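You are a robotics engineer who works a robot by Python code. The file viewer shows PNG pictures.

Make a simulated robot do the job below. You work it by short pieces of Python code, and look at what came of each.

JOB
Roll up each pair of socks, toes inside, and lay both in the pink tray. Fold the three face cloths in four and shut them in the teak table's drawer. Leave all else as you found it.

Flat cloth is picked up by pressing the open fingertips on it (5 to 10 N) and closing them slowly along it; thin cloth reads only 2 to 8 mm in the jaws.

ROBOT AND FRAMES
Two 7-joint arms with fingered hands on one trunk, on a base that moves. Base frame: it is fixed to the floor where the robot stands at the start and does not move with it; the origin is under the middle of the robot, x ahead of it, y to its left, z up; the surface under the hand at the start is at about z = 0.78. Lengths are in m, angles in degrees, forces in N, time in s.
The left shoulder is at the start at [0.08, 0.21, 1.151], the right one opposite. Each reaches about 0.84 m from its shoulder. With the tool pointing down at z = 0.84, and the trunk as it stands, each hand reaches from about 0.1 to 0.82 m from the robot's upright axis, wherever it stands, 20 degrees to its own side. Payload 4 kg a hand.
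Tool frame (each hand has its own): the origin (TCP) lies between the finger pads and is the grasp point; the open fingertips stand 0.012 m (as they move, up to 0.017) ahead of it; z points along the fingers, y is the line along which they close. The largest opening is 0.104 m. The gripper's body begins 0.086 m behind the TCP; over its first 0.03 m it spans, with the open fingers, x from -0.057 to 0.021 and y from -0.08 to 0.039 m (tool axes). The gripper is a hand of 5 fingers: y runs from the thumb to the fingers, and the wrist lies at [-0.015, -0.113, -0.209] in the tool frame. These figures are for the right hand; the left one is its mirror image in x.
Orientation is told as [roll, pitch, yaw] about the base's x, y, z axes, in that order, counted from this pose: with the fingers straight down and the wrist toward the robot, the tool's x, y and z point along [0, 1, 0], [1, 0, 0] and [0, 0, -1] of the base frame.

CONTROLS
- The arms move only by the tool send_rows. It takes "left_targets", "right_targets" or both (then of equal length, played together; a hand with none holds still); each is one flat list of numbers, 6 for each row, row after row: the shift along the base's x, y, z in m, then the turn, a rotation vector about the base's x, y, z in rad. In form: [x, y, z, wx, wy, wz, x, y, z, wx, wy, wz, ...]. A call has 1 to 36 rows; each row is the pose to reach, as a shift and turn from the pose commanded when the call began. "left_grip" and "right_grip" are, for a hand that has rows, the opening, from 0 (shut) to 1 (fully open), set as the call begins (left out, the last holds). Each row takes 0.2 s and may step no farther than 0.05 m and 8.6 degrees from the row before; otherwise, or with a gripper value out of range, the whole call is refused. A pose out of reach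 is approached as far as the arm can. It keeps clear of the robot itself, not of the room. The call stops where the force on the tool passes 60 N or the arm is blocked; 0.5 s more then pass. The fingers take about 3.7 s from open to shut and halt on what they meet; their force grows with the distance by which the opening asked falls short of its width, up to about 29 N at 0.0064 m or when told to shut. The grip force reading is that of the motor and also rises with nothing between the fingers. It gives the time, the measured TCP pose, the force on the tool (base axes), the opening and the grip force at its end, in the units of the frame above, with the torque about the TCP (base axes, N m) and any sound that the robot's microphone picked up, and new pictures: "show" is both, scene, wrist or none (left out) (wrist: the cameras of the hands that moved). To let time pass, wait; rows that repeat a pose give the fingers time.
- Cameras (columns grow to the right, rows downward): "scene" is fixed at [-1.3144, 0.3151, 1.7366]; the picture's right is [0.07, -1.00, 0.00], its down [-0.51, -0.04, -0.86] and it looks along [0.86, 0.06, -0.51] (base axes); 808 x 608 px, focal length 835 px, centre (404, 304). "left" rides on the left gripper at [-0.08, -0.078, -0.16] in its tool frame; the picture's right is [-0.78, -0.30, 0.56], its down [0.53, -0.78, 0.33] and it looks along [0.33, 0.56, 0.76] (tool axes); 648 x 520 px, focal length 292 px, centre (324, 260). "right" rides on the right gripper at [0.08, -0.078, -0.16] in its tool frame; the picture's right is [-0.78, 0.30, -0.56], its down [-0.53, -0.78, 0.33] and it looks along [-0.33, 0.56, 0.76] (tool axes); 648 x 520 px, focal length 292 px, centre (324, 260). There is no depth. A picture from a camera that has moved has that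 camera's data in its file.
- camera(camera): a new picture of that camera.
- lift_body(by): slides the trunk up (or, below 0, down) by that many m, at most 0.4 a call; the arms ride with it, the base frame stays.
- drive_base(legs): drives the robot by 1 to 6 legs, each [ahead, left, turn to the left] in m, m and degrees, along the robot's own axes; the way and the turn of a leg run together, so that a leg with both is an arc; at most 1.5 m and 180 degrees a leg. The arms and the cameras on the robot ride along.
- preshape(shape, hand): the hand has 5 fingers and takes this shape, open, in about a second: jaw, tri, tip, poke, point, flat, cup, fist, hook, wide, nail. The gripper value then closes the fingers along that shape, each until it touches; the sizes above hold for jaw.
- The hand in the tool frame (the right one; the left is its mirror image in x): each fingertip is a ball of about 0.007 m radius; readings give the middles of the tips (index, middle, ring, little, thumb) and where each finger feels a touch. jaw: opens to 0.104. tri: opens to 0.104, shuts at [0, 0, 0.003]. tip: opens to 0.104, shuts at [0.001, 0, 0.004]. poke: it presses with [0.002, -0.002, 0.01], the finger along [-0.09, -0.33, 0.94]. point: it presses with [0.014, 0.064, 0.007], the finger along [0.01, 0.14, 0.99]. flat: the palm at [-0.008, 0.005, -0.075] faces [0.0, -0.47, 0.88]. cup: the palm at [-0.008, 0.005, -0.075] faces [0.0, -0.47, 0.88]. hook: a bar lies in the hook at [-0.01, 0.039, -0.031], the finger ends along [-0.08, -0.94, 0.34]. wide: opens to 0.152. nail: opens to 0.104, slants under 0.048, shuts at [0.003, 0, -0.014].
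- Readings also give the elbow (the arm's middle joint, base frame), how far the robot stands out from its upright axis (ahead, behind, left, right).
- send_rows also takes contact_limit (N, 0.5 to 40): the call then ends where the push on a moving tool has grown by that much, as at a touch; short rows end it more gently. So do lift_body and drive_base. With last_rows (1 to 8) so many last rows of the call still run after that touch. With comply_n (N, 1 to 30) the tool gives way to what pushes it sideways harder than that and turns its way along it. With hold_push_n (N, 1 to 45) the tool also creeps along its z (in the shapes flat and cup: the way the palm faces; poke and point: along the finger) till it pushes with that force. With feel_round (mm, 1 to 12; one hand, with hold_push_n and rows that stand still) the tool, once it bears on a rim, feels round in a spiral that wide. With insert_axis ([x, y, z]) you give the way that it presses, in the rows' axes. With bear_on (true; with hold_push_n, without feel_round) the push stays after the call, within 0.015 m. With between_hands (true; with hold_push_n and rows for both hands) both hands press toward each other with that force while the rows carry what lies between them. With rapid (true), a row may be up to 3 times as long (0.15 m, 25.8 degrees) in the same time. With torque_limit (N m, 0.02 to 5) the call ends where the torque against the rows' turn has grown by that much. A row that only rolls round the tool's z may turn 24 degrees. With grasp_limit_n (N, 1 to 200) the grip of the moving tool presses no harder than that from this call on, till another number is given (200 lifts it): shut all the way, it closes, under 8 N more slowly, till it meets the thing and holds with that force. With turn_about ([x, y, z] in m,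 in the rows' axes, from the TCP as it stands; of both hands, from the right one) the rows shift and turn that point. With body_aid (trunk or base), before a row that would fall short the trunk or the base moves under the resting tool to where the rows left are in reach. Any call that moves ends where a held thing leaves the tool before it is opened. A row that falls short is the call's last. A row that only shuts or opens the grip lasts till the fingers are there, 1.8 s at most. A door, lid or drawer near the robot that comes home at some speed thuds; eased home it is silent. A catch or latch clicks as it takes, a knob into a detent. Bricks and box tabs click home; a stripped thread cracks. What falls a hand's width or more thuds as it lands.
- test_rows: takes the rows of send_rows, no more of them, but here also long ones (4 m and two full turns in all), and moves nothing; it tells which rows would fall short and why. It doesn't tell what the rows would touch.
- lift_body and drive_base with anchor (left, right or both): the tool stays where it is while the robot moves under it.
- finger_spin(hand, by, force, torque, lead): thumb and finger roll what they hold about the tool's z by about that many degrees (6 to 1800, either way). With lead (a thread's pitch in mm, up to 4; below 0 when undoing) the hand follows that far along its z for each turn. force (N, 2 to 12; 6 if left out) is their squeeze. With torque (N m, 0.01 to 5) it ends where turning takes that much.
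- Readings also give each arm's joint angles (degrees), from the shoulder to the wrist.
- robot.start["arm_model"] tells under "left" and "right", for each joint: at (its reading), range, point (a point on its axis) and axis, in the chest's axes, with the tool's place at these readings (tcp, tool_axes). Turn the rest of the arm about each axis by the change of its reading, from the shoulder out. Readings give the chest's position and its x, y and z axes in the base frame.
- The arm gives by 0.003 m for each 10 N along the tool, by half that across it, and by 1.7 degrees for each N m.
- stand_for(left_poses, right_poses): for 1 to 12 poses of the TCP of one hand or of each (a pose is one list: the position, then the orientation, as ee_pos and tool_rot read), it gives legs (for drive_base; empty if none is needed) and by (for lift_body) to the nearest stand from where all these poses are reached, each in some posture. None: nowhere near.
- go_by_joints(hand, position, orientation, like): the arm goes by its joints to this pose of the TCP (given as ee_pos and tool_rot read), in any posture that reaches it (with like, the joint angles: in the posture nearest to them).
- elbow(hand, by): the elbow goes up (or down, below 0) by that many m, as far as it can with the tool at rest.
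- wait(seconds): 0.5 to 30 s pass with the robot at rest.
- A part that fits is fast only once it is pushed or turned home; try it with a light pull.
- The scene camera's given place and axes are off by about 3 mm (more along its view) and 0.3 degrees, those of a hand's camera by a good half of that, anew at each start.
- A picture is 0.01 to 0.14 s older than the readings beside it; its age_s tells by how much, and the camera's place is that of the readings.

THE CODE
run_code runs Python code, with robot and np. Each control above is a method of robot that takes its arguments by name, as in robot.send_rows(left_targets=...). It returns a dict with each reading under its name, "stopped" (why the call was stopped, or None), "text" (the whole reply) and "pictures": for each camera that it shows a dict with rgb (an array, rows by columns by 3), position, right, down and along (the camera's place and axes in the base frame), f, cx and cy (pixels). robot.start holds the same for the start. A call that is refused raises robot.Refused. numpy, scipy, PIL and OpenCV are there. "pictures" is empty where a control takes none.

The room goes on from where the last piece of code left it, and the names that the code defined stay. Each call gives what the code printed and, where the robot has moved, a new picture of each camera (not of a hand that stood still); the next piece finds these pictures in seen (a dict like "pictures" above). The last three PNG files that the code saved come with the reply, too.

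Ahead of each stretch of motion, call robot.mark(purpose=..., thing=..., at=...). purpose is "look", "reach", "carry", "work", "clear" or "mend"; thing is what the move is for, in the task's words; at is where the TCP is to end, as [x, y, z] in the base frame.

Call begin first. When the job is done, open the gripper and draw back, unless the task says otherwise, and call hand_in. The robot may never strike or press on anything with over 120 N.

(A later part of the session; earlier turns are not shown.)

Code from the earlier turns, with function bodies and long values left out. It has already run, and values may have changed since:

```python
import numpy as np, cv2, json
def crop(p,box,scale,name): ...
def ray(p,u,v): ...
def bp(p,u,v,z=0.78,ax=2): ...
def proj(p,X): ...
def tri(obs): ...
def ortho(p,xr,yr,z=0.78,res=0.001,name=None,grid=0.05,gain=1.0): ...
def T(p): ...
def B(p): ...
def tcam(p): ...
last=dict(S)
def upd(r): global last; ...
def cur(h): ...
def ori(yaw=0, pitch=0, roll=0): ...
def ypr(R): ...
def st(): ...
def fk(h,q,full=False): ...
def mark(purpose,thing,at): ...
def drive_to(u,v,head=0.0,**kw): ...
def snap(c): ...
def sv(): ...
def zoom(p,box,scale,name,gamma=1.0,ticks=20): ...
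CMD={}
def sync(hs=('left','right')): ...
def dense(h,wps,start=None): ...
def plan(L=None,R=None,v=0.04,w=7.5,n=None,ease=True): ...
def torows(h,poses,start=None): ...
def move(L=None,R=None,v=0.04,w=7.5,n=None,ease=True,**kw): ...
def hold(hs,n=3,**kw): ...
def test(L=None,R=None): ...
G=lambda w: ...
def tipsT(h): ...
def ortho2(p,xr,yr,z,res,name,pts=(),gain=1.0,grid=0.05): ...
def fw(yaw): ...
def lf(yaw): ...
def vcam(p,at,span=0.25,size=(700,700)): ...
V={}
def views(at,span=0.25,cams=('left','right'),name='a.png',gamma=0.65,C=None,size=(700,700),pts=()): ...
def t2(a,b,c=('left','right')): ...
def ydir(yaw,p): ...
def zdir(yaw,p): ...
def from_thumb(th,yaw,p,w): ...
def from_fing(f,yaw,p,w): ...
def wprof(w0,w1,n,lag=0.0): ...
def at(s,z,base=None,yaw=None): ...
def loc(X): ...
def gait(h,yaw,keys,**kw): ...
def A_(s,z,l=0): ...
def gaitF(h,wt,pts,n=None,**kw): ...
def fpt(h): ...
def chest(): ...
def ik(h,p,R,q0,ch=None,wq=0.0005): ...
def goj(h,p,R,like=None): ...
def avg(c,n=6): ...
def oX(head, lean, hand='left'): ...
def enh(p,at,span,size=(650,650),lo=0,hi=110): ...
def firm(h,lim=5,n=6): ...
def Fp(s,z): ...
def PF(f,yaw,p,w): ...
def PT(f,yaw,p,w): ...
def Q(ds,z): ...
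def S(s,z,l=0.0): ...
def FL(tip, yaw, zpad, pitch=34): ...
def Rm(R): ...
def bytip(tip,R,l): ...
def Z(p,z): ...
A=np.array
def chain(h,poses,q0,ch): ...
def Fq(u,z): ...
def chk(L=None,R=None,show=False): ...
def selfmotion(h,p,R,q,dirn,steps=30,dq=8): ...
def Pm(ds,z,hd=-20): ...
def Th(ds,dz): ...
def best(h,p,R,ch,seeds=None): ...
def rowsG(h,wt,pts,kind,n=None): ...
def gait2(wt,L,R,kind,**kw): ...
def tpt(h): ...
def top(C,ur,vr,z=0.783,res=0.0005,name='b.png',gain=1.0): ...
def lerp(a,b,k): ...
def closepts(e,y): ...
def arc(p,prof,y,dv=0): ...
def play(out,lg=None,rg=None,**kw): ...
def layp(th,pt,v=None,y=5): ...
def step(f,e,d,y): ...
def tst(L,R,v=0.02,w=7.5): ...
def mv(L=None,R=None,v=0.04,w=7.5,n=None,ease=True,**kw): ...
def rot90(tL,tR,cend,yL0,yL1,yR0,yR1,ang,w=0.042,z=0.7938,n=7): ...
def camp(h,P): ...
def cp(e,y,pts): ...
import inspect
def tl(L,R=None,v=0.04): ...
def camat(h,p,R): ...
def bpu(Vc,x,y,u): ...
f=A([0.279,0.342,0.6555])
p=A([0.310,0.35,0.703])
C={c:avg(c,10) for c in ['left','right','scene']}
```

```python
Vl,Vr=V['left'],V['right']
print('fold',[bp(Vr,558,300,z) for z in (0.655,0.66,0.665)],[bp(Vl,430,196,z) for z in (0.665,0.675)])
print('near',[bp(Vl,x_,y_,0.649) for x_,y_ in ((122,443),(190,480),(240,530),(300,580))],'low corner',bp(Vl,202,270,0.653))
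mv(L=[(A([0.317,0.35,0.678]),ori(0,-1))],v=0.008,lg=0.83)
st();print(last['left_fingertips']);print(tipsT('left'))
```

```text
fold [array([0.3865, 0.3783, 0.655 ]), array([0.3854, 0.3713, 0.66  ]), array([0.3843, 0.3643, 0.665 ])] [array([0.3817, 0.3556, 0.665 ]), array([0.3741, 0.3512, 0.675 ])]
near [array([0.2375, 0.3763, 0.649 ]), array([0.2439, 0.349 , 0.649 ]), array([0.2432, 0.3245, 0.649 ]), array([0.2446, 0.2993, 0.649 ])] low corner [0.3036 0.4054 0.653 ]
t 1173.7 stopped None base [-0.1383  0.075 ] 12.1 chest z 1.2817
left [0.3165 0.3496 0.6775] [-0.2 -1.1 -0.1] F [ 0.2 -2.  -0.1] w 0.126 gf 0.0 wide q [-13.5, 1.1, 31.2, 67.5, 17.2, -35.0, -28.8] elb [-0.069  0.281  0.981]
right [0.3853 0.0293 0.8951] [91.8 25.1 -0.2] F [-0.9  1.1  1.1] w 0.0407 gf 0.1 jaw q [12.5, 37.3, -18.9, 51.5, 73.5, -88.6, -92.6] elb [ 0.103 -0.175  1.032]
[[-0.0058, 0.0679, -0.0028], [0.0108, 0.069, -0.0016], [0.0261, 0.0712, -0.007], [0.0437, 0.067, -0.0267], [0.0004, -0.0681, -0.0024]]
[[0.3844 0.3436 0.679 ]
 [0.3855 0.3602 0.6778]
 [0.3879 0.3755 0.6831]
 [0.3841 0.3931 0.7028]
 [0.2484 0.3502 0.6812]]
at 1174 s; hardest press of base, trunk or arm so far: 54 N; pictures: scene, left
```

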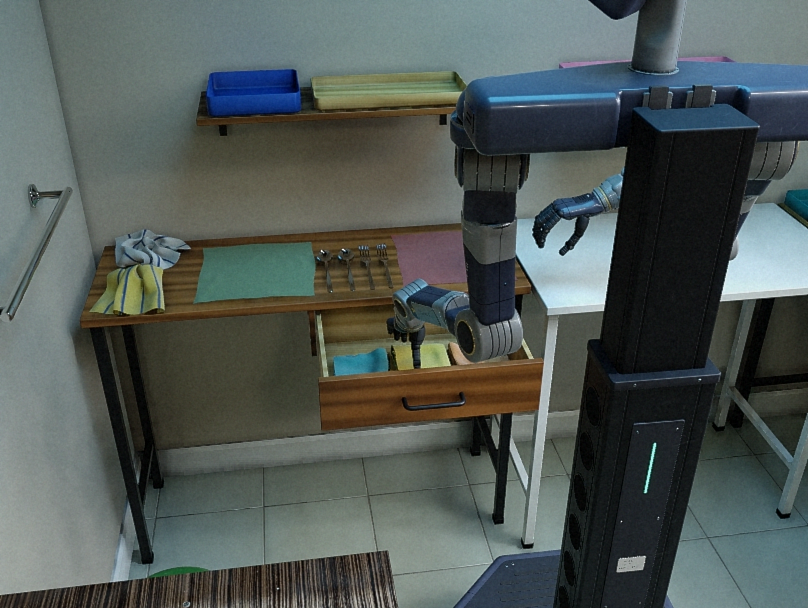

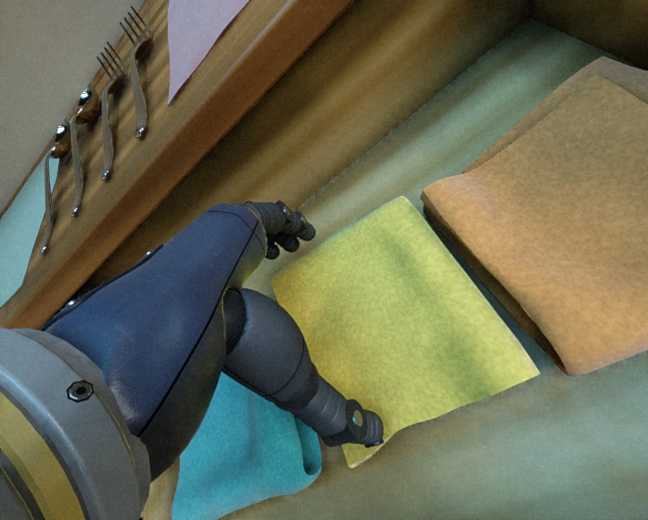

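```python
def PW(th,yaw,p,w):
    yh=np.interp(w,[0.06,0.104,0.126,0.1506],[0.0375,0.0595,0.0683,0.0826]);zt=np.interp(w,[0.06,0.104,0.126,0.1506],[0.003,0.002,-0.0024,-0.0144])
    return (A(th)+yh*ydir(yaw,p)-zt*zdir(yaw,p),ori(yaw,p))
th=A([0.249,0.35,0.6572]);w=0.135
print(PW(th,0,-1.2,w)[0])
mv(L=[PW(Z(th,0.681),0,-1,w),PW(Z(th,0.67),0,-1.2,w),PW(th,0,-1.2,w)],v=0.007,lg=w/0.152)
st();print(last['left_fingertips']);print(tipsT('left'))
C={c:avg(c,10) for c in ['left','right','scene']}
views(A([0.315,0.335,0.66]),0.22,('left','right'),'a.png',C=C,gamma=0.6)
```

```text
[0.3224 0.35   0.6489]
t 1175.6 stopped None base [-0.1383  0.075 ] 12.1 chest z 1.2817
left [0.3223 0.3495 0.6491] [-0.2 -1.2 -0.1] F [ 1.2 -0.9  1.1] w 0.1342 gf 0.0 wide q [-11.5, 4.8, 31.9, 58.6, 19.4, -30.2, -34.8] elb [-0.05   0.276  0.981]
right [0.3852 0.0294 0.8952] [91.8 25.1 -0.3] F [-0.9  1.1  1. ] w 0.0407 gf 0.0 jaw q [12.5, 37.3, -18.9, 51.5, 73.5, -88.6, -92.6] elb [ 0.103 -0.175  1.032]
[[-0.006, 0.0739, -0.0067], [0.0105, 0.0731, -0.0055], [0.0265, 0.0749, -0.0098], [0.0435, 0.0696, -0.0283], [0.0007, -0.0745, -0.0079]]
[[0.3963 0.3433 0.6543]
 [0.3955 0.3598 0.653 ]
 [0.3975 0.3758 0.6573]
 [0.3926 0.3929 0.6759]
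 [0.248  0.3505 0.6586]]
at 1176 s; hardest press of base, trunk or arm so far: 54 N; pictures: scene, left, a.png
```

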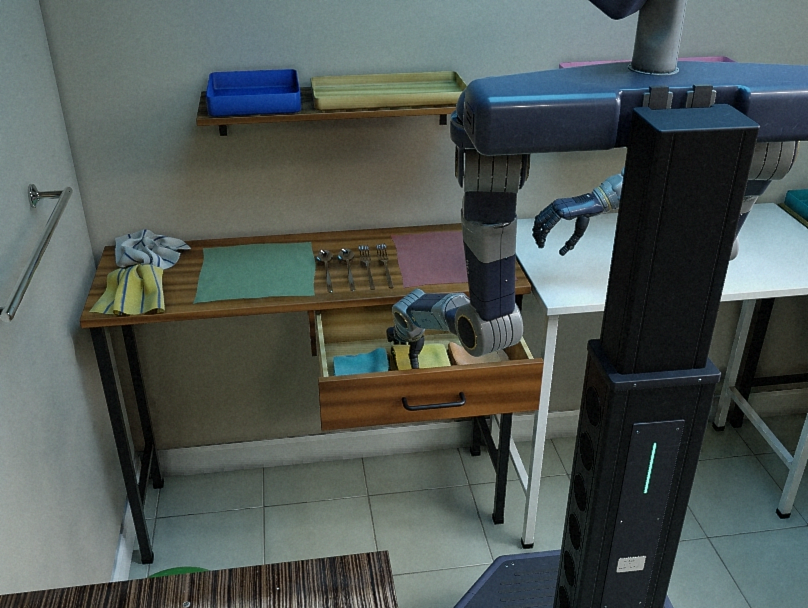

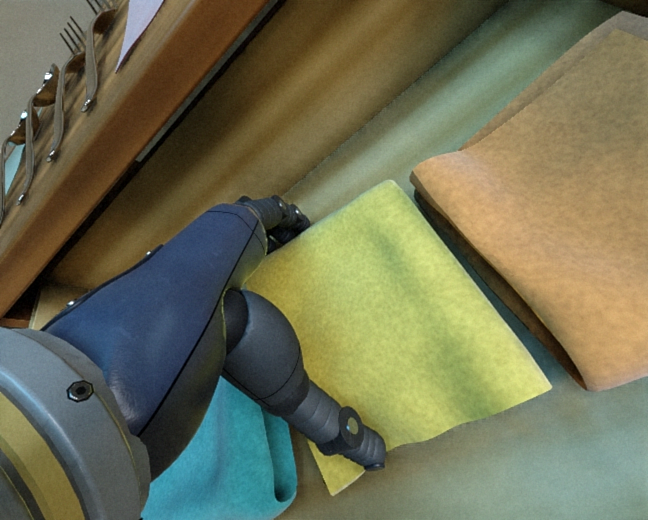

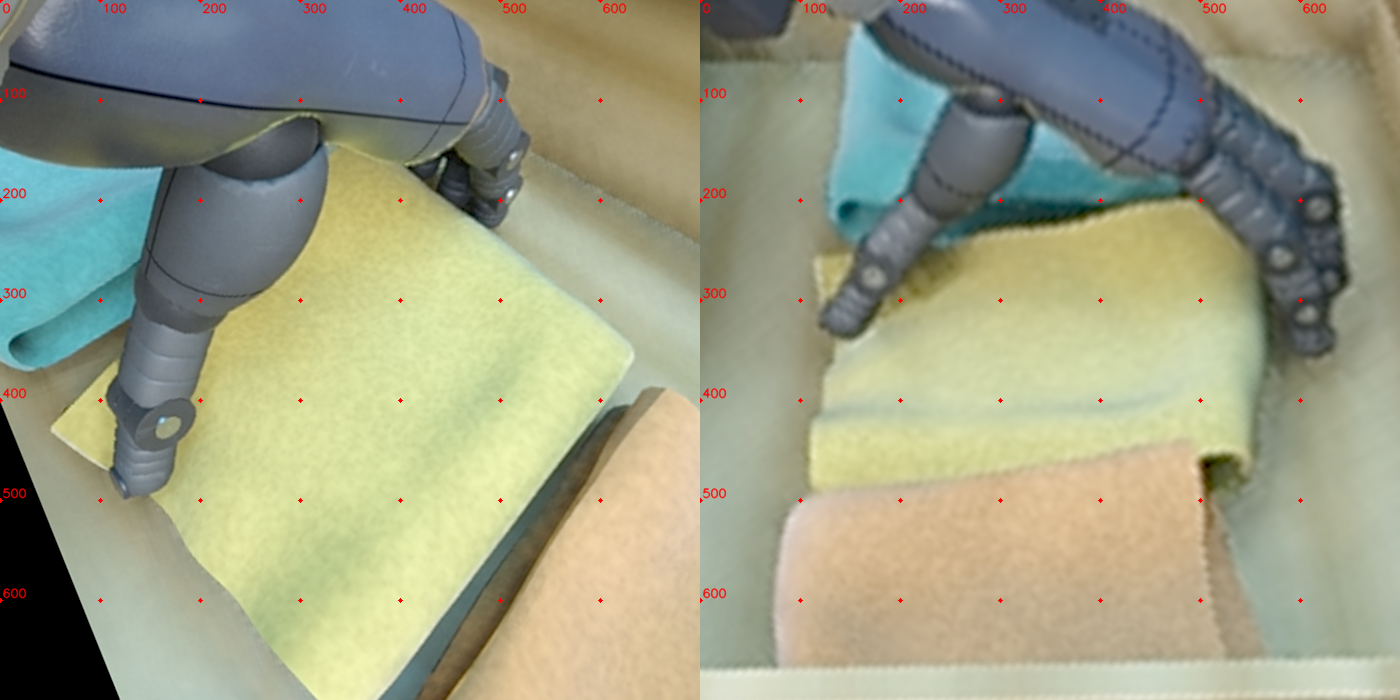

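```python
def gaitW(th,wt,p0,p1,sp=0.041,yaw=0,**kw):
    w0=last['left_width'];n=int(np.ceil(abs(wt-w0)/(sp*0.2)+0.5))
    t=np.maximum(np.arange(1,n+1)*0.2-0.05,0);ws=w0+np.sign(wt-w0)*np.minimum(sp*t,abs(wt-w0))
    return play({'left':[PW(th,yaw,p0+(p1-p0)*(i+1)/n,ws[i]) for i in range(n)]},lg=wt/0.152,**kw)
th=A([0.2485,0.35,0.6552])
mark('work','yellow face cloth',PW(th,0,-1.5,0.085)[0])
gaitW(th,0.104,-1.0,-1.3)
st();print(last['left_fingertips']);print(tipsT('left'))
C={c:avg(c,10) for c in ['left','right','scene']}
views(A([0.30,0.335,0.66]),0.22,('left','right'),'a.png',C=C,gamma=0.6)
views(A([0.32,0.35,0.67]),0.2,('scene',),'b.png',C=C,gamma=0.55)
```

```text
t 1177.1 stopped None base [-0.1383  0.075 ] 12.1 chest z 1.2818
left [0.3089 0.3495 0.6592] [-0.1 -1.5  0. ] F [ 1.  -2.3  6. ] w 0.0815 gf 3.9 wide q [-12.7, 1.3, 31.0, 63.6, 18.7, -31.9, -31.1] elb [-0.067  0.281  0.982]
right [0.3849 0.0289 0.8952] [91.8 25.2 -0.3] F [-0.8  0.9  1.3] w 0.0407 gf 0.0 jaw q [12.5, 37.4, -18.9, 51.3, 73.6, -88.5, -92.7] elb [ 0.103 -0.175  1.032]
[[-0.0061, 0.0369, 0.0047], [0.0114, 0.0421, 0.0037], [0.027, 0.0424, -0.0001], [0.0429, 0.0427, -0.0122], [0.0004, -0.0419, 0.006]]
[[0.3456 0.3434 0.6535]
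 [0.3509 0.3609 0.6544]
 [0.3513 0.3765 0.6582]
 [0.3519 0.3924 0.6703]
 [0.2668 0.35   0.6543]]
at 1178 s; hardest press of base, trunk or arm so far: 54 N; pictures: scene, left, a.png, b.png
```

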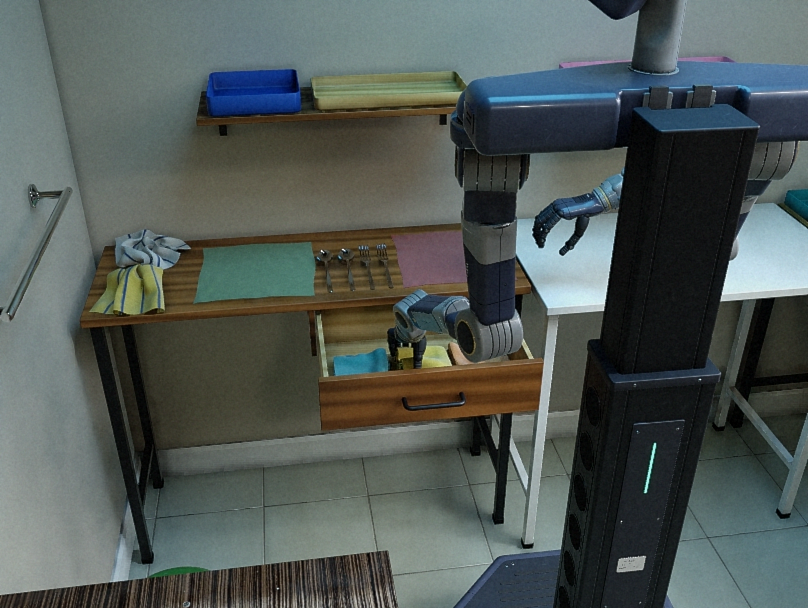

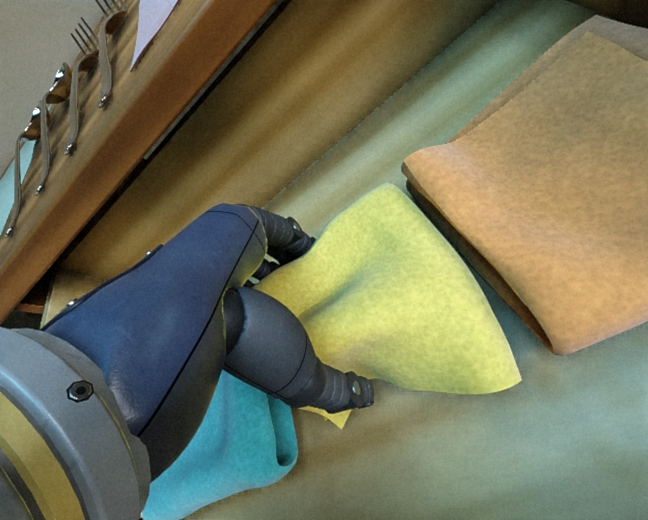

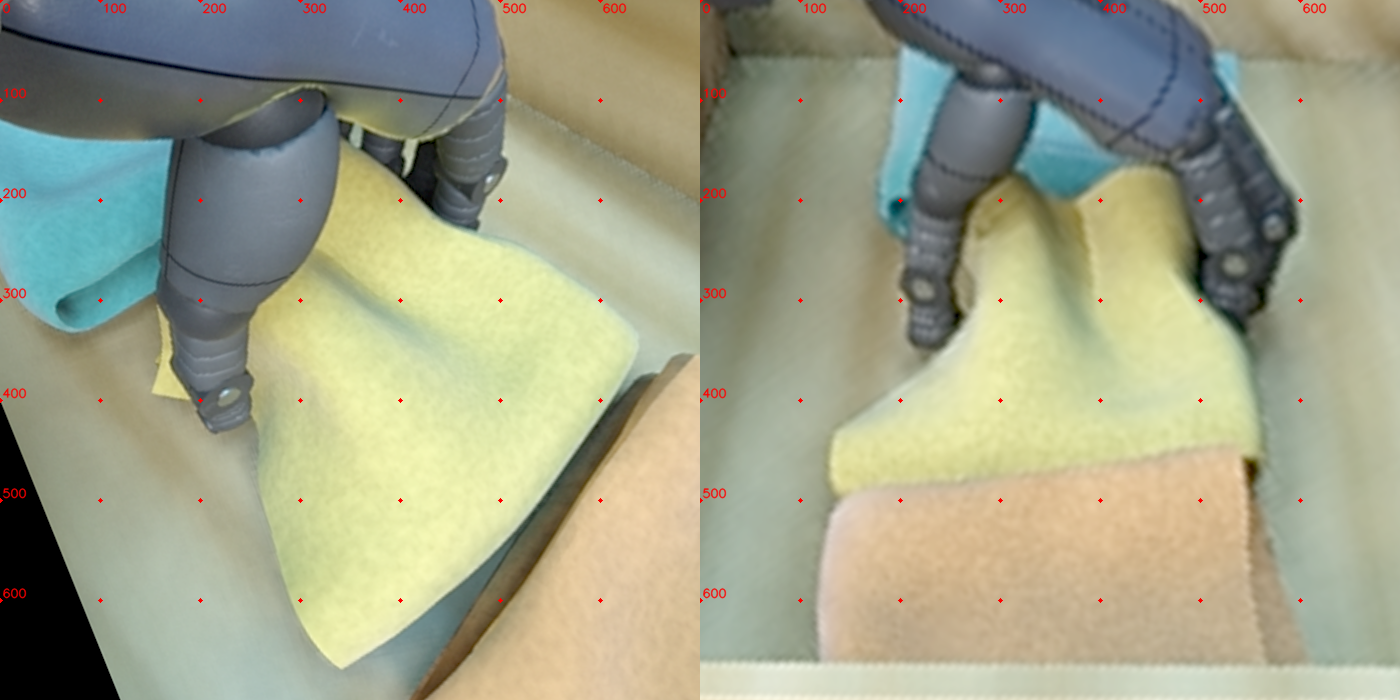

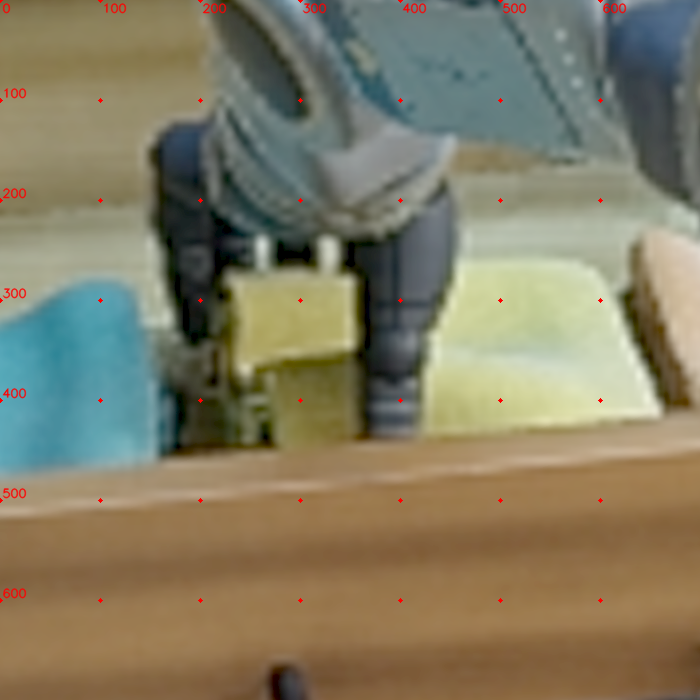

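```python
th=A([0.267,0.35,0.6535])
gaitW(th,0.126,-1.0,0.5)
st();print(last['left_fingertips']);print(tipsT('left'))
C={c:avg(c,10) for c in ['left','right','scene']}
views(A([0.31,0.335,0.66]),0.22,('left','right'),'a.png',C=C,gamma=0.6)
views(A([0.32,0.35,0.67]),0.2,('scene',),'b.png',C=C,gamma=0.55)
```

```text
t 1179.3 stopped None base [-0.1383  0.075 ] 12.1 chest z 1.2817
left [0.3348 0.3496 0.6518] [-0.2  0.2  0. ] F [ 0.3 -1.   0.1] w 0.1256 gf 0.0 wide q [-10.7, 6.2, 31.7, 57.3, 20.2, -29.0, -36.5] elb [-0.042  0.275  0.982]
right [0.3852 0.0294 0.8952] [91.8 25.1 -0.3] F [-0.7  1.1  1.5] w 0.0407 gf 0.2 jaw q [12.5, 37.3, -18.9, 51.5, 73.5, -88.6, -92.6] elb [ 0.103 -0.175  1.032]
[[-0.006, 0.069, -0.0028], [0.0111, 0.0696, -0.0018], [0.0269, 0.0708, -0.0065], [0.0419, 0.0655, -0.0257], [0.0005, -0.0707, -0.0051]]
[[0.4037 0.3433 0.6548]
 [0.4044 0.3604 0.6538]
 [0.4056 0.3762 0.6585]
 [0.4003 0.3912 0.6777]
 [0.2641 0.3503 0.6567]]
at 1179 s; hardest press of base, trunk or arm so far: 54 N; pictures: scene, left, a.png, b.png
```

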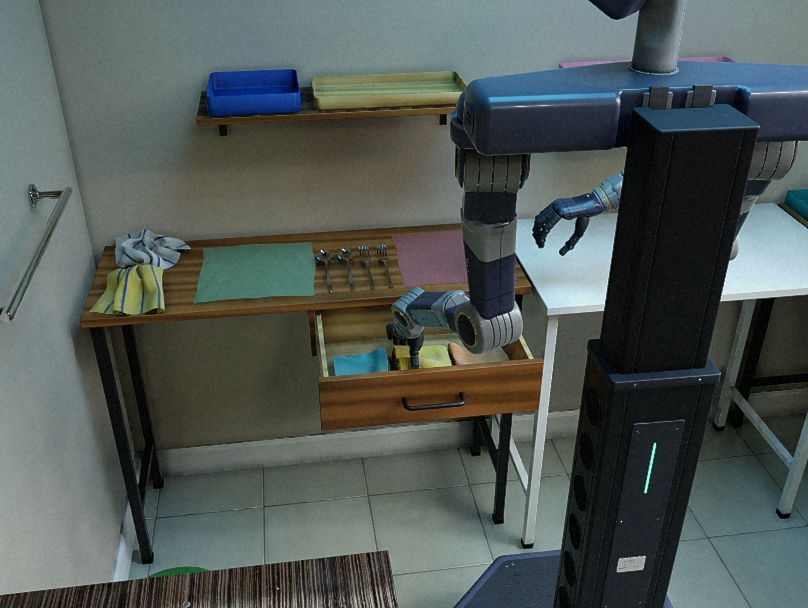

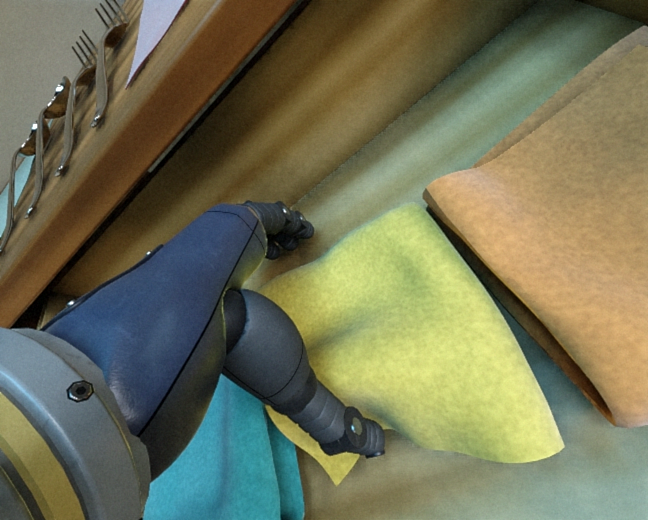

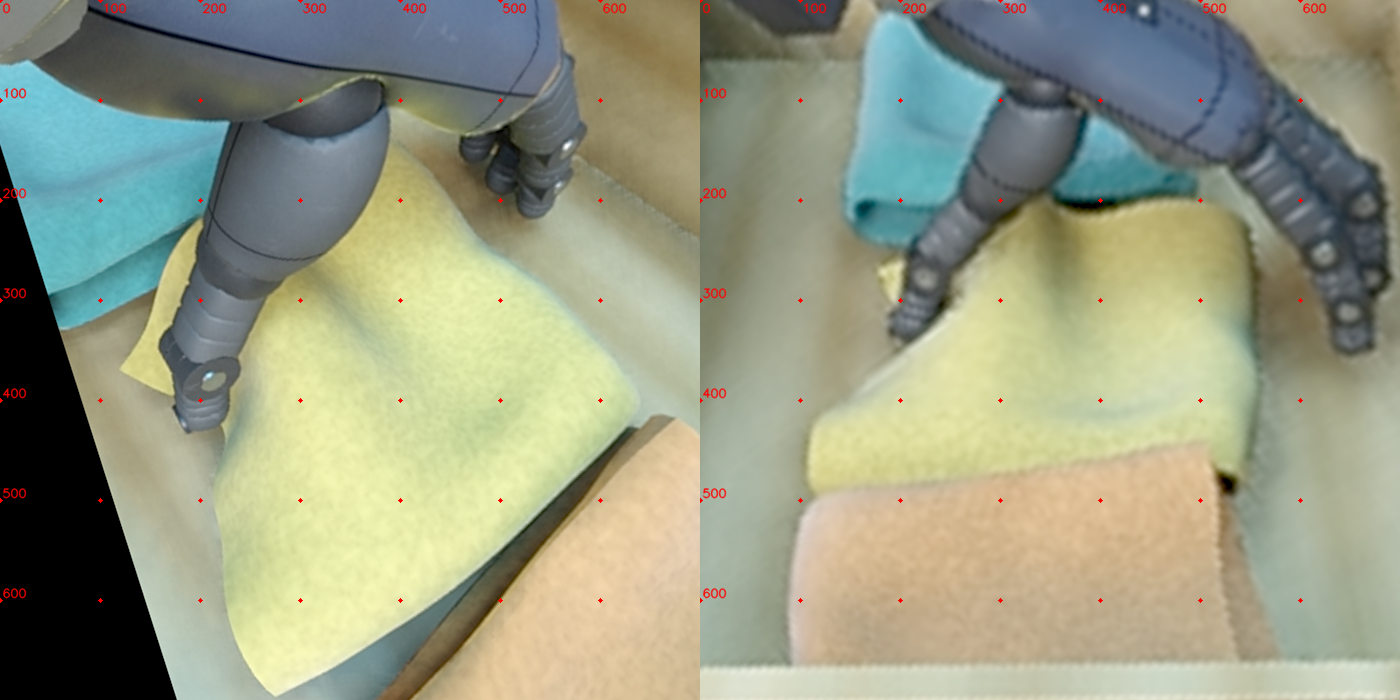

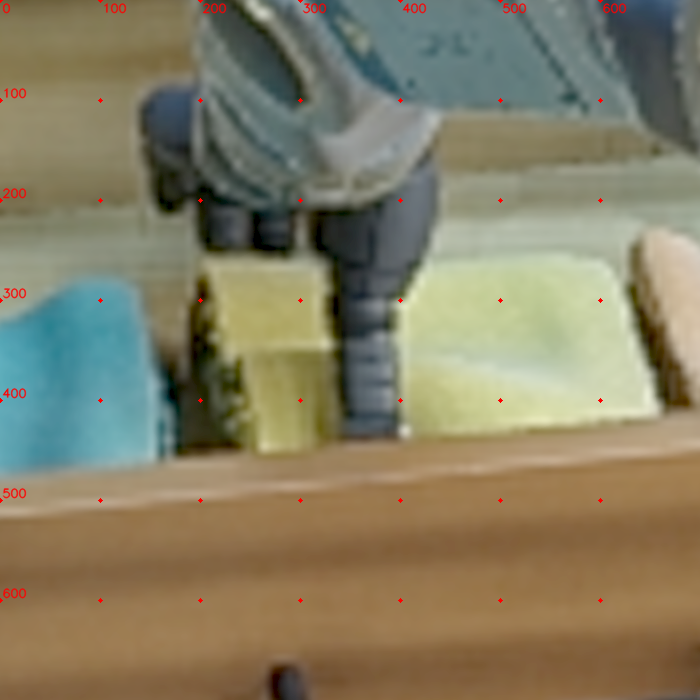

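```python
path=[(A([0.333,0.351,0.668]),ori(0,0)),(A([0.315,0.365,0.705]),ori(0,0)),(A([0.305,0.385,0.735]),ori(0,0))]
mark('clear','yellow face cloth',path[-1][0])
mv(L=path,v=0.015)
st()
C={c:avg(c,12) for c in ['left','right','scene']}
views(A([0.31,0.335,0.66]),0.2,('left','right'),'a.png',C=C,gamma=0.6)
views(A([0.32,0.35,0.67]),0.2,('scene',),'b.png',C=C,gamma=0.55)
top({c:C[c] for c in ['left','right']},(0.2,0.42),(0.22,0.46),z=0.652,res=0.0004,name='c.png')
```

```text
t 1181.7 stopped None base [-0.1383  0.075 ] 12.1 chest z 1.2817
left [0.3052 0.3841 0.7352] [-0.2  0.2  0. ] F [ 0.2 -1.3 -0.5] w 0.1245 gf 0.1 wide q [-9.6, -2.4, 32.9, 80.9, 20.9, -45.6, -32.9] elb [-0.086  0.283  0.983]
right [0.3853 0.0294 0.8952] [91.8 25.1 -0.3] F [-0.7  1.   1.6] w 0.0407 gf 0.1 jaw q [12.5, 37.4, -18.9, 51.5, 73.5, -88.6, -92.6] elb [ 0.103 -0.175  1.032]
at 1182 s; hardest press of base, trunk or arm so far: 54 N; pictures: scene, left, a.png, b.png, c.png
```

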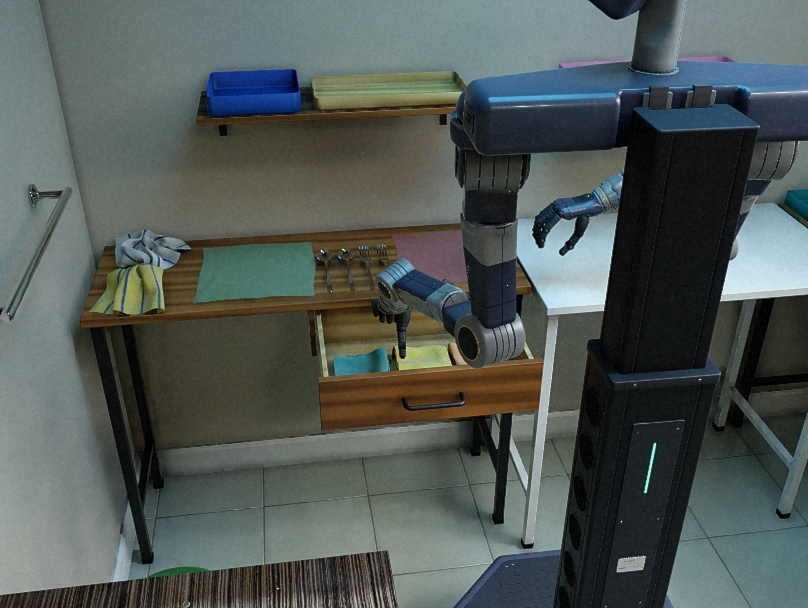

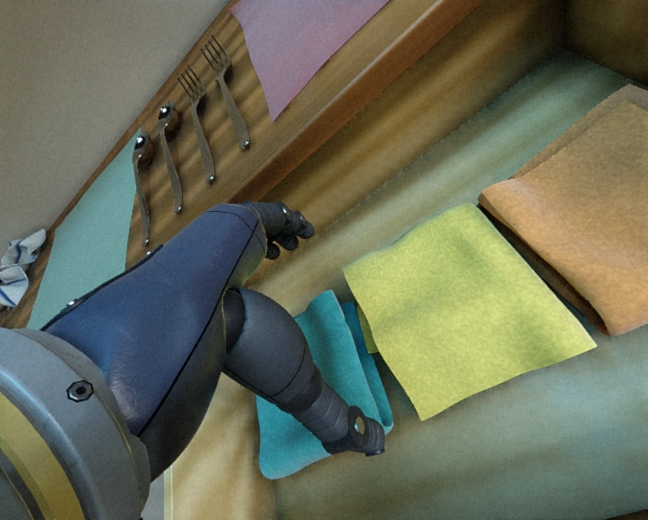

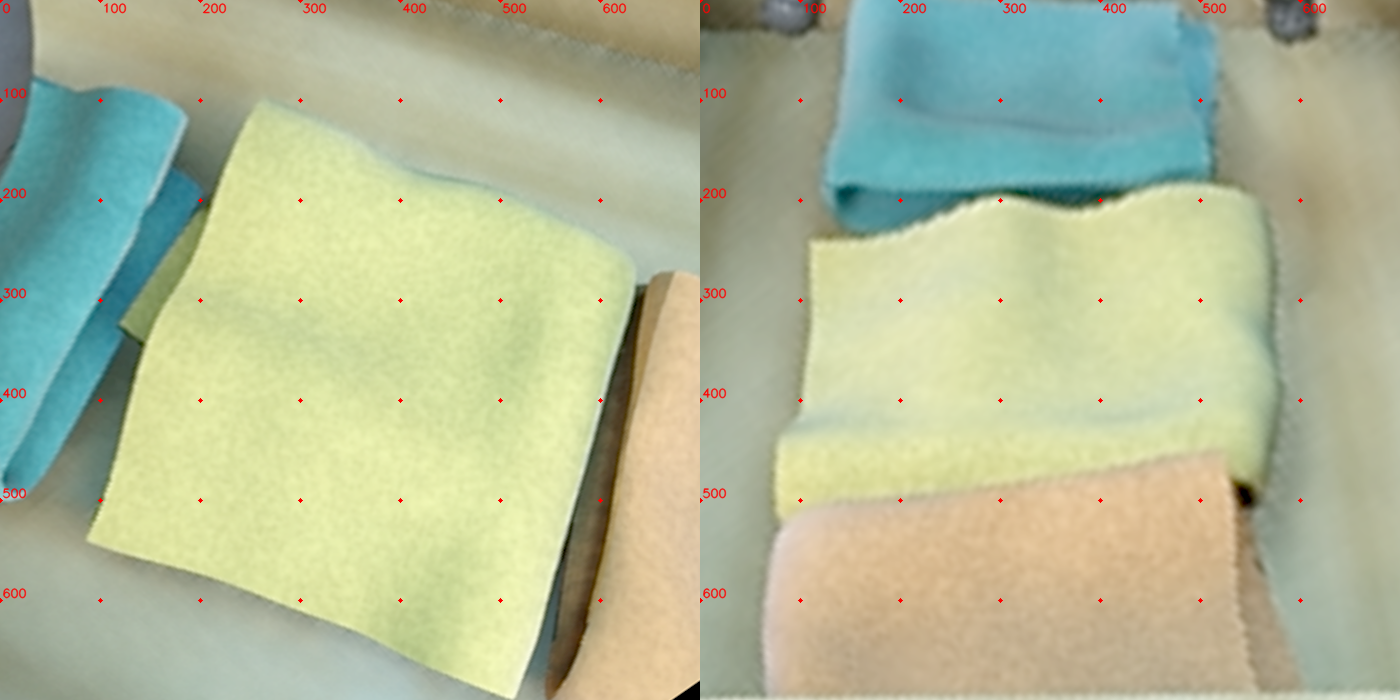

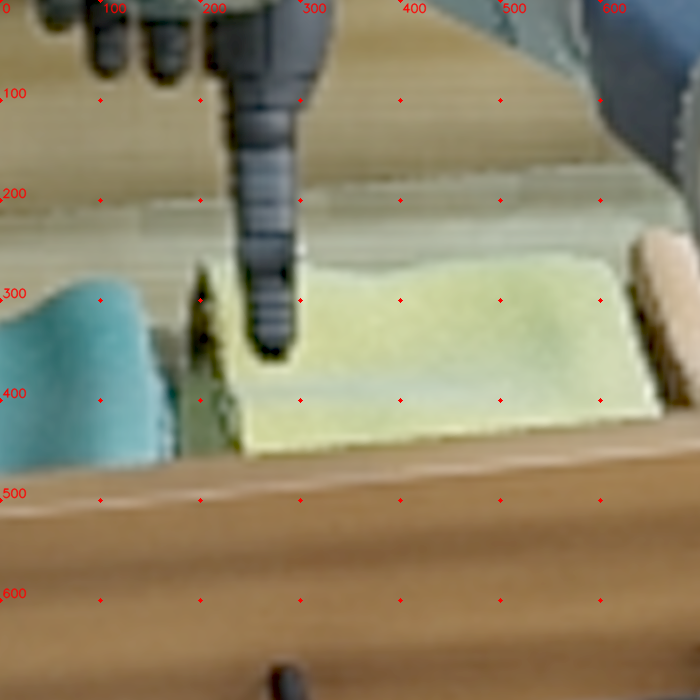

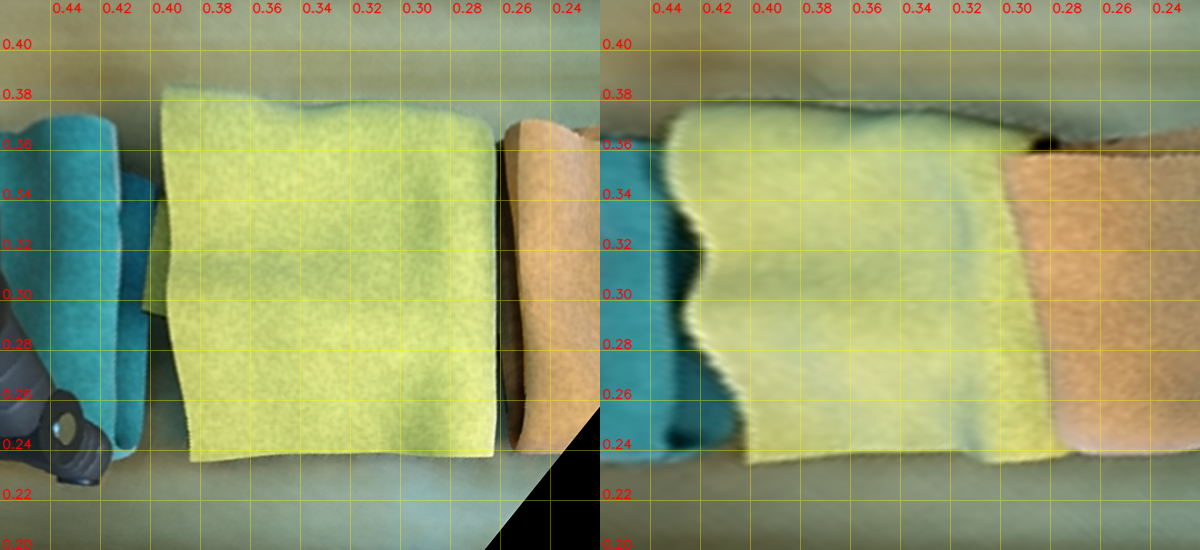

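```python
print([l for l in last['text'].split('\n') if 'allow' in l])
VD=0.333
def Lpath(sg,pb=0):
    grab=[(A([0.357,0.324,0.694]),ori(-3,13)),(A([0.367,0.324,0.673]),ori(-3,12)),(A([0.336,0.324,0.659]),ori(-3,-12)),(A([0.315,0.326,0.665]),ori(-3,-14))]
    lift=[(A([0.30,0.327,0.70]),ori(-3,-12)),(A([0.27,VD,0.79]),ori(-3,-8)),(A([0.25,VD,0.86]),ori(sg*30,-5)),(A([0.22,VD,0.895]),ori(sg*75,0)),(A([0.16,VD,0.895]),ori(sg*120,pb)),(A([0.09,VD,0.88]),ori(sg*160,pb))]
    sw=[(A([0.08,VD-0.015,0.80]),ori(sg*180-22,pb)),(A([0.152,VD,0.789]),ori(sg*180-15,pb)),(A([0.208,VD,0.775]),ori(sg*180,pb)),(A([0.245,VD,0.715]),ori(sg*180,pb*0.5)),(A([0.315,VD,0.70]),ori(sg*180,-5)),(A([0.335,VD,0.67]),ori(sg*180,-10)),(A([0.355,VD,0.674]),ori(sg*180,-15)),(A([0.31,VD,0.76]),ori(sg*180,-15))]
    return grab+lift+sw
for sg in (1,-1):
    print(sg);P_=tl(Lpath(sg),None,0.04)
# my own IK along the path
for sg in (1,-1):
  for dz in (0,-0.1):
    c,Rc=chest();ch=(c+A([0,0,dz]),Rc);q=A(last['left_joint angles']);print('sg',sg,'dz',dz)
    for p,R in Lpath(sg):
        q,e,a,pts=ik('left',p,R,q,ch=ch,wq=0.001);print('  ',p,ypr(R).round()[:2],q.round(),round(e,3),round(a,1))
```

```text
["left joints allow a turn about the tool's z of: [150.0, -190.0]"]
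1
54 left hand would fall short: row 30, 31, 32 (row 30: joint 1 at its end (1 is at the shoulder); short by 0.022 m and 107.0 degrees; another posture of the arm reaches the last pose; with body_aid the robot looks for a place from which the rows are in reach)
left fingertips at the last pose, as now bent (base frame): [[0.164, 0.383, 0.745], [0.167, 0.366, 0.744], [0.169, 0.35, 0.748], [0.173, 0.336, 0.768], [0.297, 0.406, 0.782]]
-1
57 left hand would fall short: row 27, 28, 29, 31 (row 27: joint 1, 6 at its end (1 is at the shoulder); short by 0.037 m and 4.0 degrees; another posture of the arm reaches the last pose; with body_aid the robot looks for a place from which the rows are in reach)
left fingertips at the last pose, as now bent (base frame): [[0.164, 0.383, 0.745], [0.167, 0.366, 0.744], [0.169, 0.35, 0.748], [0.173, 0.336, 0.768], [0.297, 0.406, 0.782]]
sg 1 dz 0
   [0.357 0.324 0.694] [-3. 13.] [-14.   0.  28.  65.  38. -20. -47.] 0.0 0.1
   [0.367 0.324 0.673] [-3. 12.] [-12.   5.  28.  57.  43. -19. -55.] 0.0 0.0
   [0.336 0.324 0.659] [ -3. -12.] [-11.  13.  30.  55.   4. -44. -24.] 0.0 0.1
   [0.315 0.326 0.665] [ -3. -14.] [-12.  10.  30.  60.   4. -47. -22.] 0.0 0.0
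   [0.3   0.327 0.7  ] [ -3. -12.] [-14.   4.  28.  73.   7. -52. -20.] 0.0 0.0
   [0.27  0.333 0.79 ] [-3. -8.] [-15.  -6.  27.  97.  11. -63. -17.] 0.0 0.0
   [0.25  0.333 0.86 ] [30. -5.] [-16. -11.  16. 113. -13. -75.  31.] 0.0 0.0
   [0.22  0.333 0.895] [75. -0.] [ -22.   -3.    8.  113.  -38. -106.   78.] 0.0 0.0
   [0.16  0.333 0.895] [120.  -0.] [  90.  -24.  -85.  109.  -63. -113.   96.] 0.001 0.1
   [0.09  0.333 0.88 ] [160.  -0.] [  98.  -37.  -71.  110.  -67. -115.  117.] 0.0 0.0
   [0.08  0.318 0.8  ] [158.  -0.] [  92.  -38.  -59.   99.  -62. -101.  126.] 0.0 0.0
   [0.152 0.333 0.789] [165.  -0.] [ 107.  -20.  -87.   87.  -42. -115.  142.] 0.012 1.8
   [0.208 0.333 0.775] [180.  -0.] [ 107.  -16.  -90.   87.  -27. -114.  161.] 0.057 8.1
   [0.245 0.333 0.715] [180.  -0.] [ 107.  -15.  -90.   78.  -24. -103.  165.] 0.08 12.1
   [0.315 0.333 0.7  ] [180.  -5.] [107. -16. -90.  78. -24. -93. 166.] 0.11 16.7
   [0.335 0.333 0.67 ] [180. -10.] [107. -15. -90.  74. -21. -84. 167.] 0.114 16.9
   [0.355 0.333 0.674] [180. -15.] [107. -15. -90.  74. -20. -80. 167.] 0.113 16.6
   [0.31  0.333 0.76 ] [180. -15.] [107. -18. -90.  86. -24. -95. 164.] 0.08 12.1
sg 1 dz -0.1
   [0.357 0.324 0.694] [-3. 13.] [-14.  -4.  26.  88.  20. -36. -24.] 0.0 0.0
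   [0.367 0.324 0.673] [-3. 12.] [-14.  -1.  26.  82.  21. -34. -27.] 0.0 0.0
   [0.336 0.324 0.659] [ -3. -12.] [-12.  10.  27.  78.   3. -63. -18.] 0.0 0.0
   [0.315 0.326 0.665] [ -3. -14.] [-13.   7.  26.  82.   4. -67. -18.] 0.0 0.0
   [0.3   0.327 0.7  ] [ -3. -12.] [-13.   3.  26.  92.   6. -71. -17.] 0.0 0.0
   [0.27  0.333 0.79 ] [-3. -8.] [-12.  -0.  27. 112.   9. -84. -17.] 0.0 0.0
   [0.25  0.333 0.86 ] [30. -5.] [-18.   2.  22. 126. -14. -98.  21.] 0.0 0.0
   [0.22  0.333 0.895] [75. -0.] [ -58.   15.   49.  123.  -55. -115.   52.] 0.001 0.0
   [0.16  0.333 0.895] [120.  -0.] [ -73.   39.   77.  118.  -86. -115.   75.] 0.0 0.0
   [0.09  0.333 0.88 ] [160.  -0.] [ -69.   53.   94.  121.  -93. -115.   99.] 0.0 0.0
   [0.08  0.318 0.8  ] [158.  -0.] [ -80.   52.  113.  114.  -81. -104.  111.] 0.0 0.0
   [0.152 0.333 0.789] [165.  -0.] [ -59.   54.  101.   98.  -84. -105.  118.] 0.0 0.0
   [0.208 0.333 0.775] [180.  -0.] [ -42.   58.   97.   82.  -85. -107.  134.] 0.0 0.0
   [0.245 0.333 0.715] [180.  -0.] [ -34.   56.   97.   64.  -83. -100.  144.] 0.0 0.0
   [0.315 0.333 0.7  ] [180.  -5.] [-23.  59.  93.  47. -83. -96. 153.] 0.0 0.0
   [0.335 0.333 0.67 ] [180. -10.] [-21.  57.  94.  42. -81. -88. 156.] 0.0 0.0
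   [0.355 0.333 0.674] [180. -15.] [-22.  58.  94.  44. -79. -85. 155.] 0.0 0.0
   [0.31  0.333 0.76 ] [180. -15.] [-35.  63.  95.  72. -80. -94. 141.] 0.0 0.0
sg -1 dz 0
   [0.357 0.324 0.694] [-3. 13.] [-14.   0.  28.  65.  38. -20. -47.] 0.0 0.1
   [0.367 0.324 0.673] [-3. 12.] [-12.   5.  28.  57.  43. -19. -55.] 0.0 0.0
   [0.336 0.324 0.659] [ -3. -12.] [-11.  13.  30.  55.   4. -44. -24.] 0.0 0.1
   [0.315 0.326 0.665] [ -3. -14.] [-12.  10.  30.  60.   4. -47. -22.] 0.0 0.0
   [0.3   0.327 0.7  ] [ -3. -12.] [-14.   4.  28.  73.   7. -52. -20.] 0.0 0.0
   [0.27  0.333 0.79 ] [-3. -8.] [-15.  -6.  27.  97.  11. -63. -17.] 0.0 0.0
   [0.25  0.333 0.86 ] [-30.  -5.] [-10.  -3.  34. 107.  27. -85. -51.] 0.0 0.0
   [0.22  0.333 0.895] [-75.  -0.] [  34.    9.   -3.  101.   40. -115.  -90.] 0.002 0.2
   [0.16  0.333 0.895] [-120.   -0.] [  85.   33.  -82.   98.   70. -115. -105.] 0.0 0.0
   [0.09  0.333 0.88 ] [-160.   -0.] [  87.   44. -106.  106.   71. -115. -127.] 0.0 0.0
   [0.08  0.318 0.8  ] [158.  -0.] [  69.   46. -124.   99.   57. -106. -150.] 0.0 0.0
   [0.152 0.333 0.789] [165.  -0.] [  59.   47. -110.   83.   62. -105. -155.] 0.0 0.0
   [0.208 0.333 0.775] [-180.   -0.] [  49.   48.  -98.   67.   69. -102. -153.] 0.0 0.0
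   [0.245 0.333 0.715] [-180.   -0.] [  33.   47.  -93.   42.   71.  -93. -163.] 0.0 0.0
   [0.315 0.333 0.7  ] [-180.   -5.] [  17.   52.  -96.   21.   85.  -84. -172.] 0.005 0.8
   [0.335 0.333 0.67 ] [-180.  -10.] [  15.   51. -101.   18.   89.  -75. -172.] 0.012 2.0
   [0.355 0.333 0.674] [-180.  -15.] [  15.   52. -102.   19.   90.  -71. -172.] 0.009 1.5
   [0.31  0.333 0.76 ] [-180.  -15.] [  37.   61. -110.   56.   85.  -78. -155.] 0.0 0.0
sg -1 dz -0.1
   [0.357 0.324 0.694] [-3. 13.] [-14.  -4.  26.  88.  20. -36. -24.] 0.0 0.0
   [0.367 0.324 0.673] [-3. 12.] [-14.  -1.  26.  82.  21. -34. -27.] 0.0 0.0
   [0.336 0.324 0.659] [ -3. -12.] [-12.  10.  27.  78.   3. -63. -18.] 0.0 0.0
   [0.315 0.326 0.665] [ -3. -14.] [-13.   7.  26.  82.   4. -67. -18.] 0.0 0.0
   [0.3   0.327 0.7  ] [ -3. -12.] [-13.   3.  26.  92.   6. -71. -17.] 0.0 0.0
   [0.27  0.333 0.79 ] [-3. -8.] [-12.  -0.  27. 112.   9. -84. -17.] 0.0 0.0
   [0.25  0.333 0.86 ] [-30.  -5.] [  -3.   10.   30.  118.   23. -107.  -47.] 0.0 0.0
   [0.22  0.333 0.895] [-75.  -0.] [  71.   29.  -49.  109.   68. -115.  -62.] 0.001 0.0
   [0.16  0.333 0.895] [-120.   -0.] [  80.   50.  -77.  107.   93. -115.  -88.] 0.0 0.0
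   [0.09  0.333 0.88 ] [-160.   -0.] [  79.   62.  -96.  117.   96. -115. -113.] 0.0 0.0
   [0.08  0.318 0.8  ] [158.  -0.] [  63.   61. -117.  114.   77. -109. -138.] 0.0 0.0
   [0.152 0.333 0.789] [165.  -0.] [  57.   63. -108.   98.   80. -109. -145.] 0.0 0.0
   [0.208 0.333 0.775] [-180.   -0.] [  52.   62. -101.   82.   85. -107. -143.] 0.0 0.0
   [0.245 0.333 0.715] [-180.   -0.] [  43.   58. -101.   64.   82. -101. -152.] 0.0 0.0
   [0.315 0.333 0.7  ] [-180.   -5.] [  31.   60.  -97.   47.   83.  -96. -160.] 0.0 0.0
   [0.335 0.333 0.67 ] [-180.  -10.] [  29.   59.  -97.   42.   81.  -88. -163.] 0.0 0.0
   [0.355 0.333 0.674] [-180.  -15.] [  30.   59.  -97.   44.   79.  -85. -161.] 0.0 0.0
   [0.31  0.333 0.76 ] [-180.  -15.] [  44.   65.  -98.   72.   80.  -94. -148.] 0.0 0.0
at 1182 s; hardest press of base, trunk or arm so far: 54 N; pictures: scene
```

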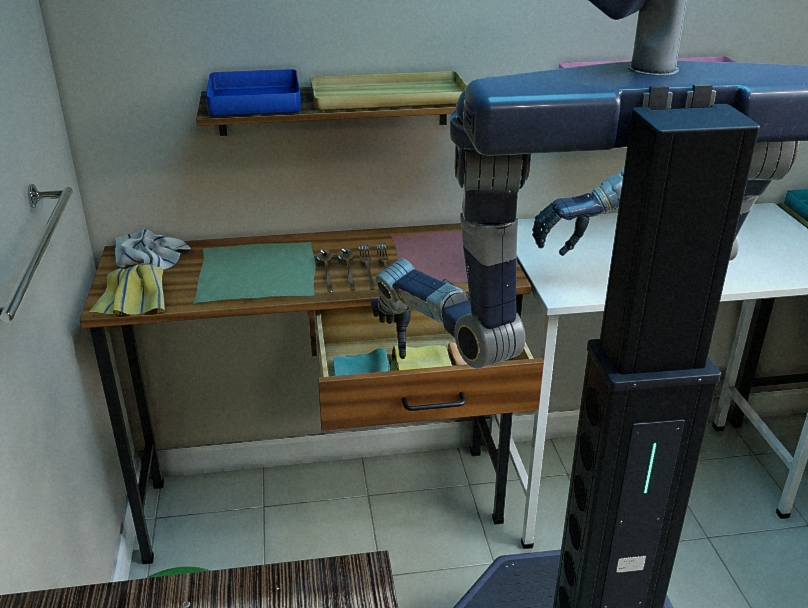

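```python
y=-4;w=0.046;vv=0.328
app=[(A([0.33,0.352,0.722]),ori(-2,8)),(A([0.356,0.328,0.694]),ori(y,12)),PT(A([0.338,vv,0.6635]),y,12,w)]
drg=[PT(A([0.329,vv,0.6625]),y,3,w),PT(A([0.319,vv,0.6625]),y,-6,w),PT(A([0.310,vv,0.6625]),y,-12,w)]
assert tst(app+drg,None,0.02)
mark('mend','yellow face cloth',drg[-1][0])
upd(robot.preshape(shape='jaw',hand='left'))
print(last['left_width'])
mv(L=app[:2],v=0.008,lg=G(w))
print(last['left_width'],tipsT('left'))
if last['left_width']>w+0.004:
    upd(robot.wait(seconds=0.5));print(last['left_width'])
mv(L=app[2:]+drg,v=0.008,w=5)
st()
C={c:avg(c,6) for c in ['left','right','scene']}
views(A([0.31,0.34,0.66]),0.25,('left','right'),'a.png',C=C)
print(tpt('left'),fpt('left'),tipsT('left'))
```

```text
12 every row is in reach
0.0951
0.0454 [[0.3868 0.3199 0.6953]
 [0.3865 0.3358 0.6953]
 [0.3888 0.3519 0.7002]
 [0.3879 0.3676 0.712 ]
 [0.3259 0.3292 0.6843]]
  > left_touch: [[-0.0095, 0.0317, 0.0122], -, -, -, -] | hardest press of base, trunk or arm so far: 54 N | stops so far: 1
t 1189.3 stopped None base [-0.1383  0.075 ] 12.1 chest z 1.2816
left [0.3416 0.3257 0.6611] [ -4.  -12.    0.2] F [ 3.1 -2.7  3.3] w 0.047 gf 0.0 jaw q [-14.2, 14.9, 35.5, 54.9, 2.7, -44.2, -27.3] elb [0.001 0.262 0.988]
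right [0.3851 0.0291 0.8951] [91.8 25.2 -0.3] F [-0.6  1.1  1.4] w 0.0407 gf 0.1 jaw q [12.5, 37.3, -18.9, 51.6, 73.5, -88.6, -92.6] elb [ 0.103 -0.175  1.032]
[0.3095 0.328  0.6626] [0.3698 0.3238 0.6487] [[0.3702 0.318  0.6501]
 [0.3701 0.3339 0.6507]
 [0.3743 0.3498 0.6547]
 [0.3785 0.3651 0.6664]
 [0.3098 0.3277 0.6651]]
at 1189 s; hardest press of base, trunk or arm so far: 54 N; pictures: scene, left, a.png
```

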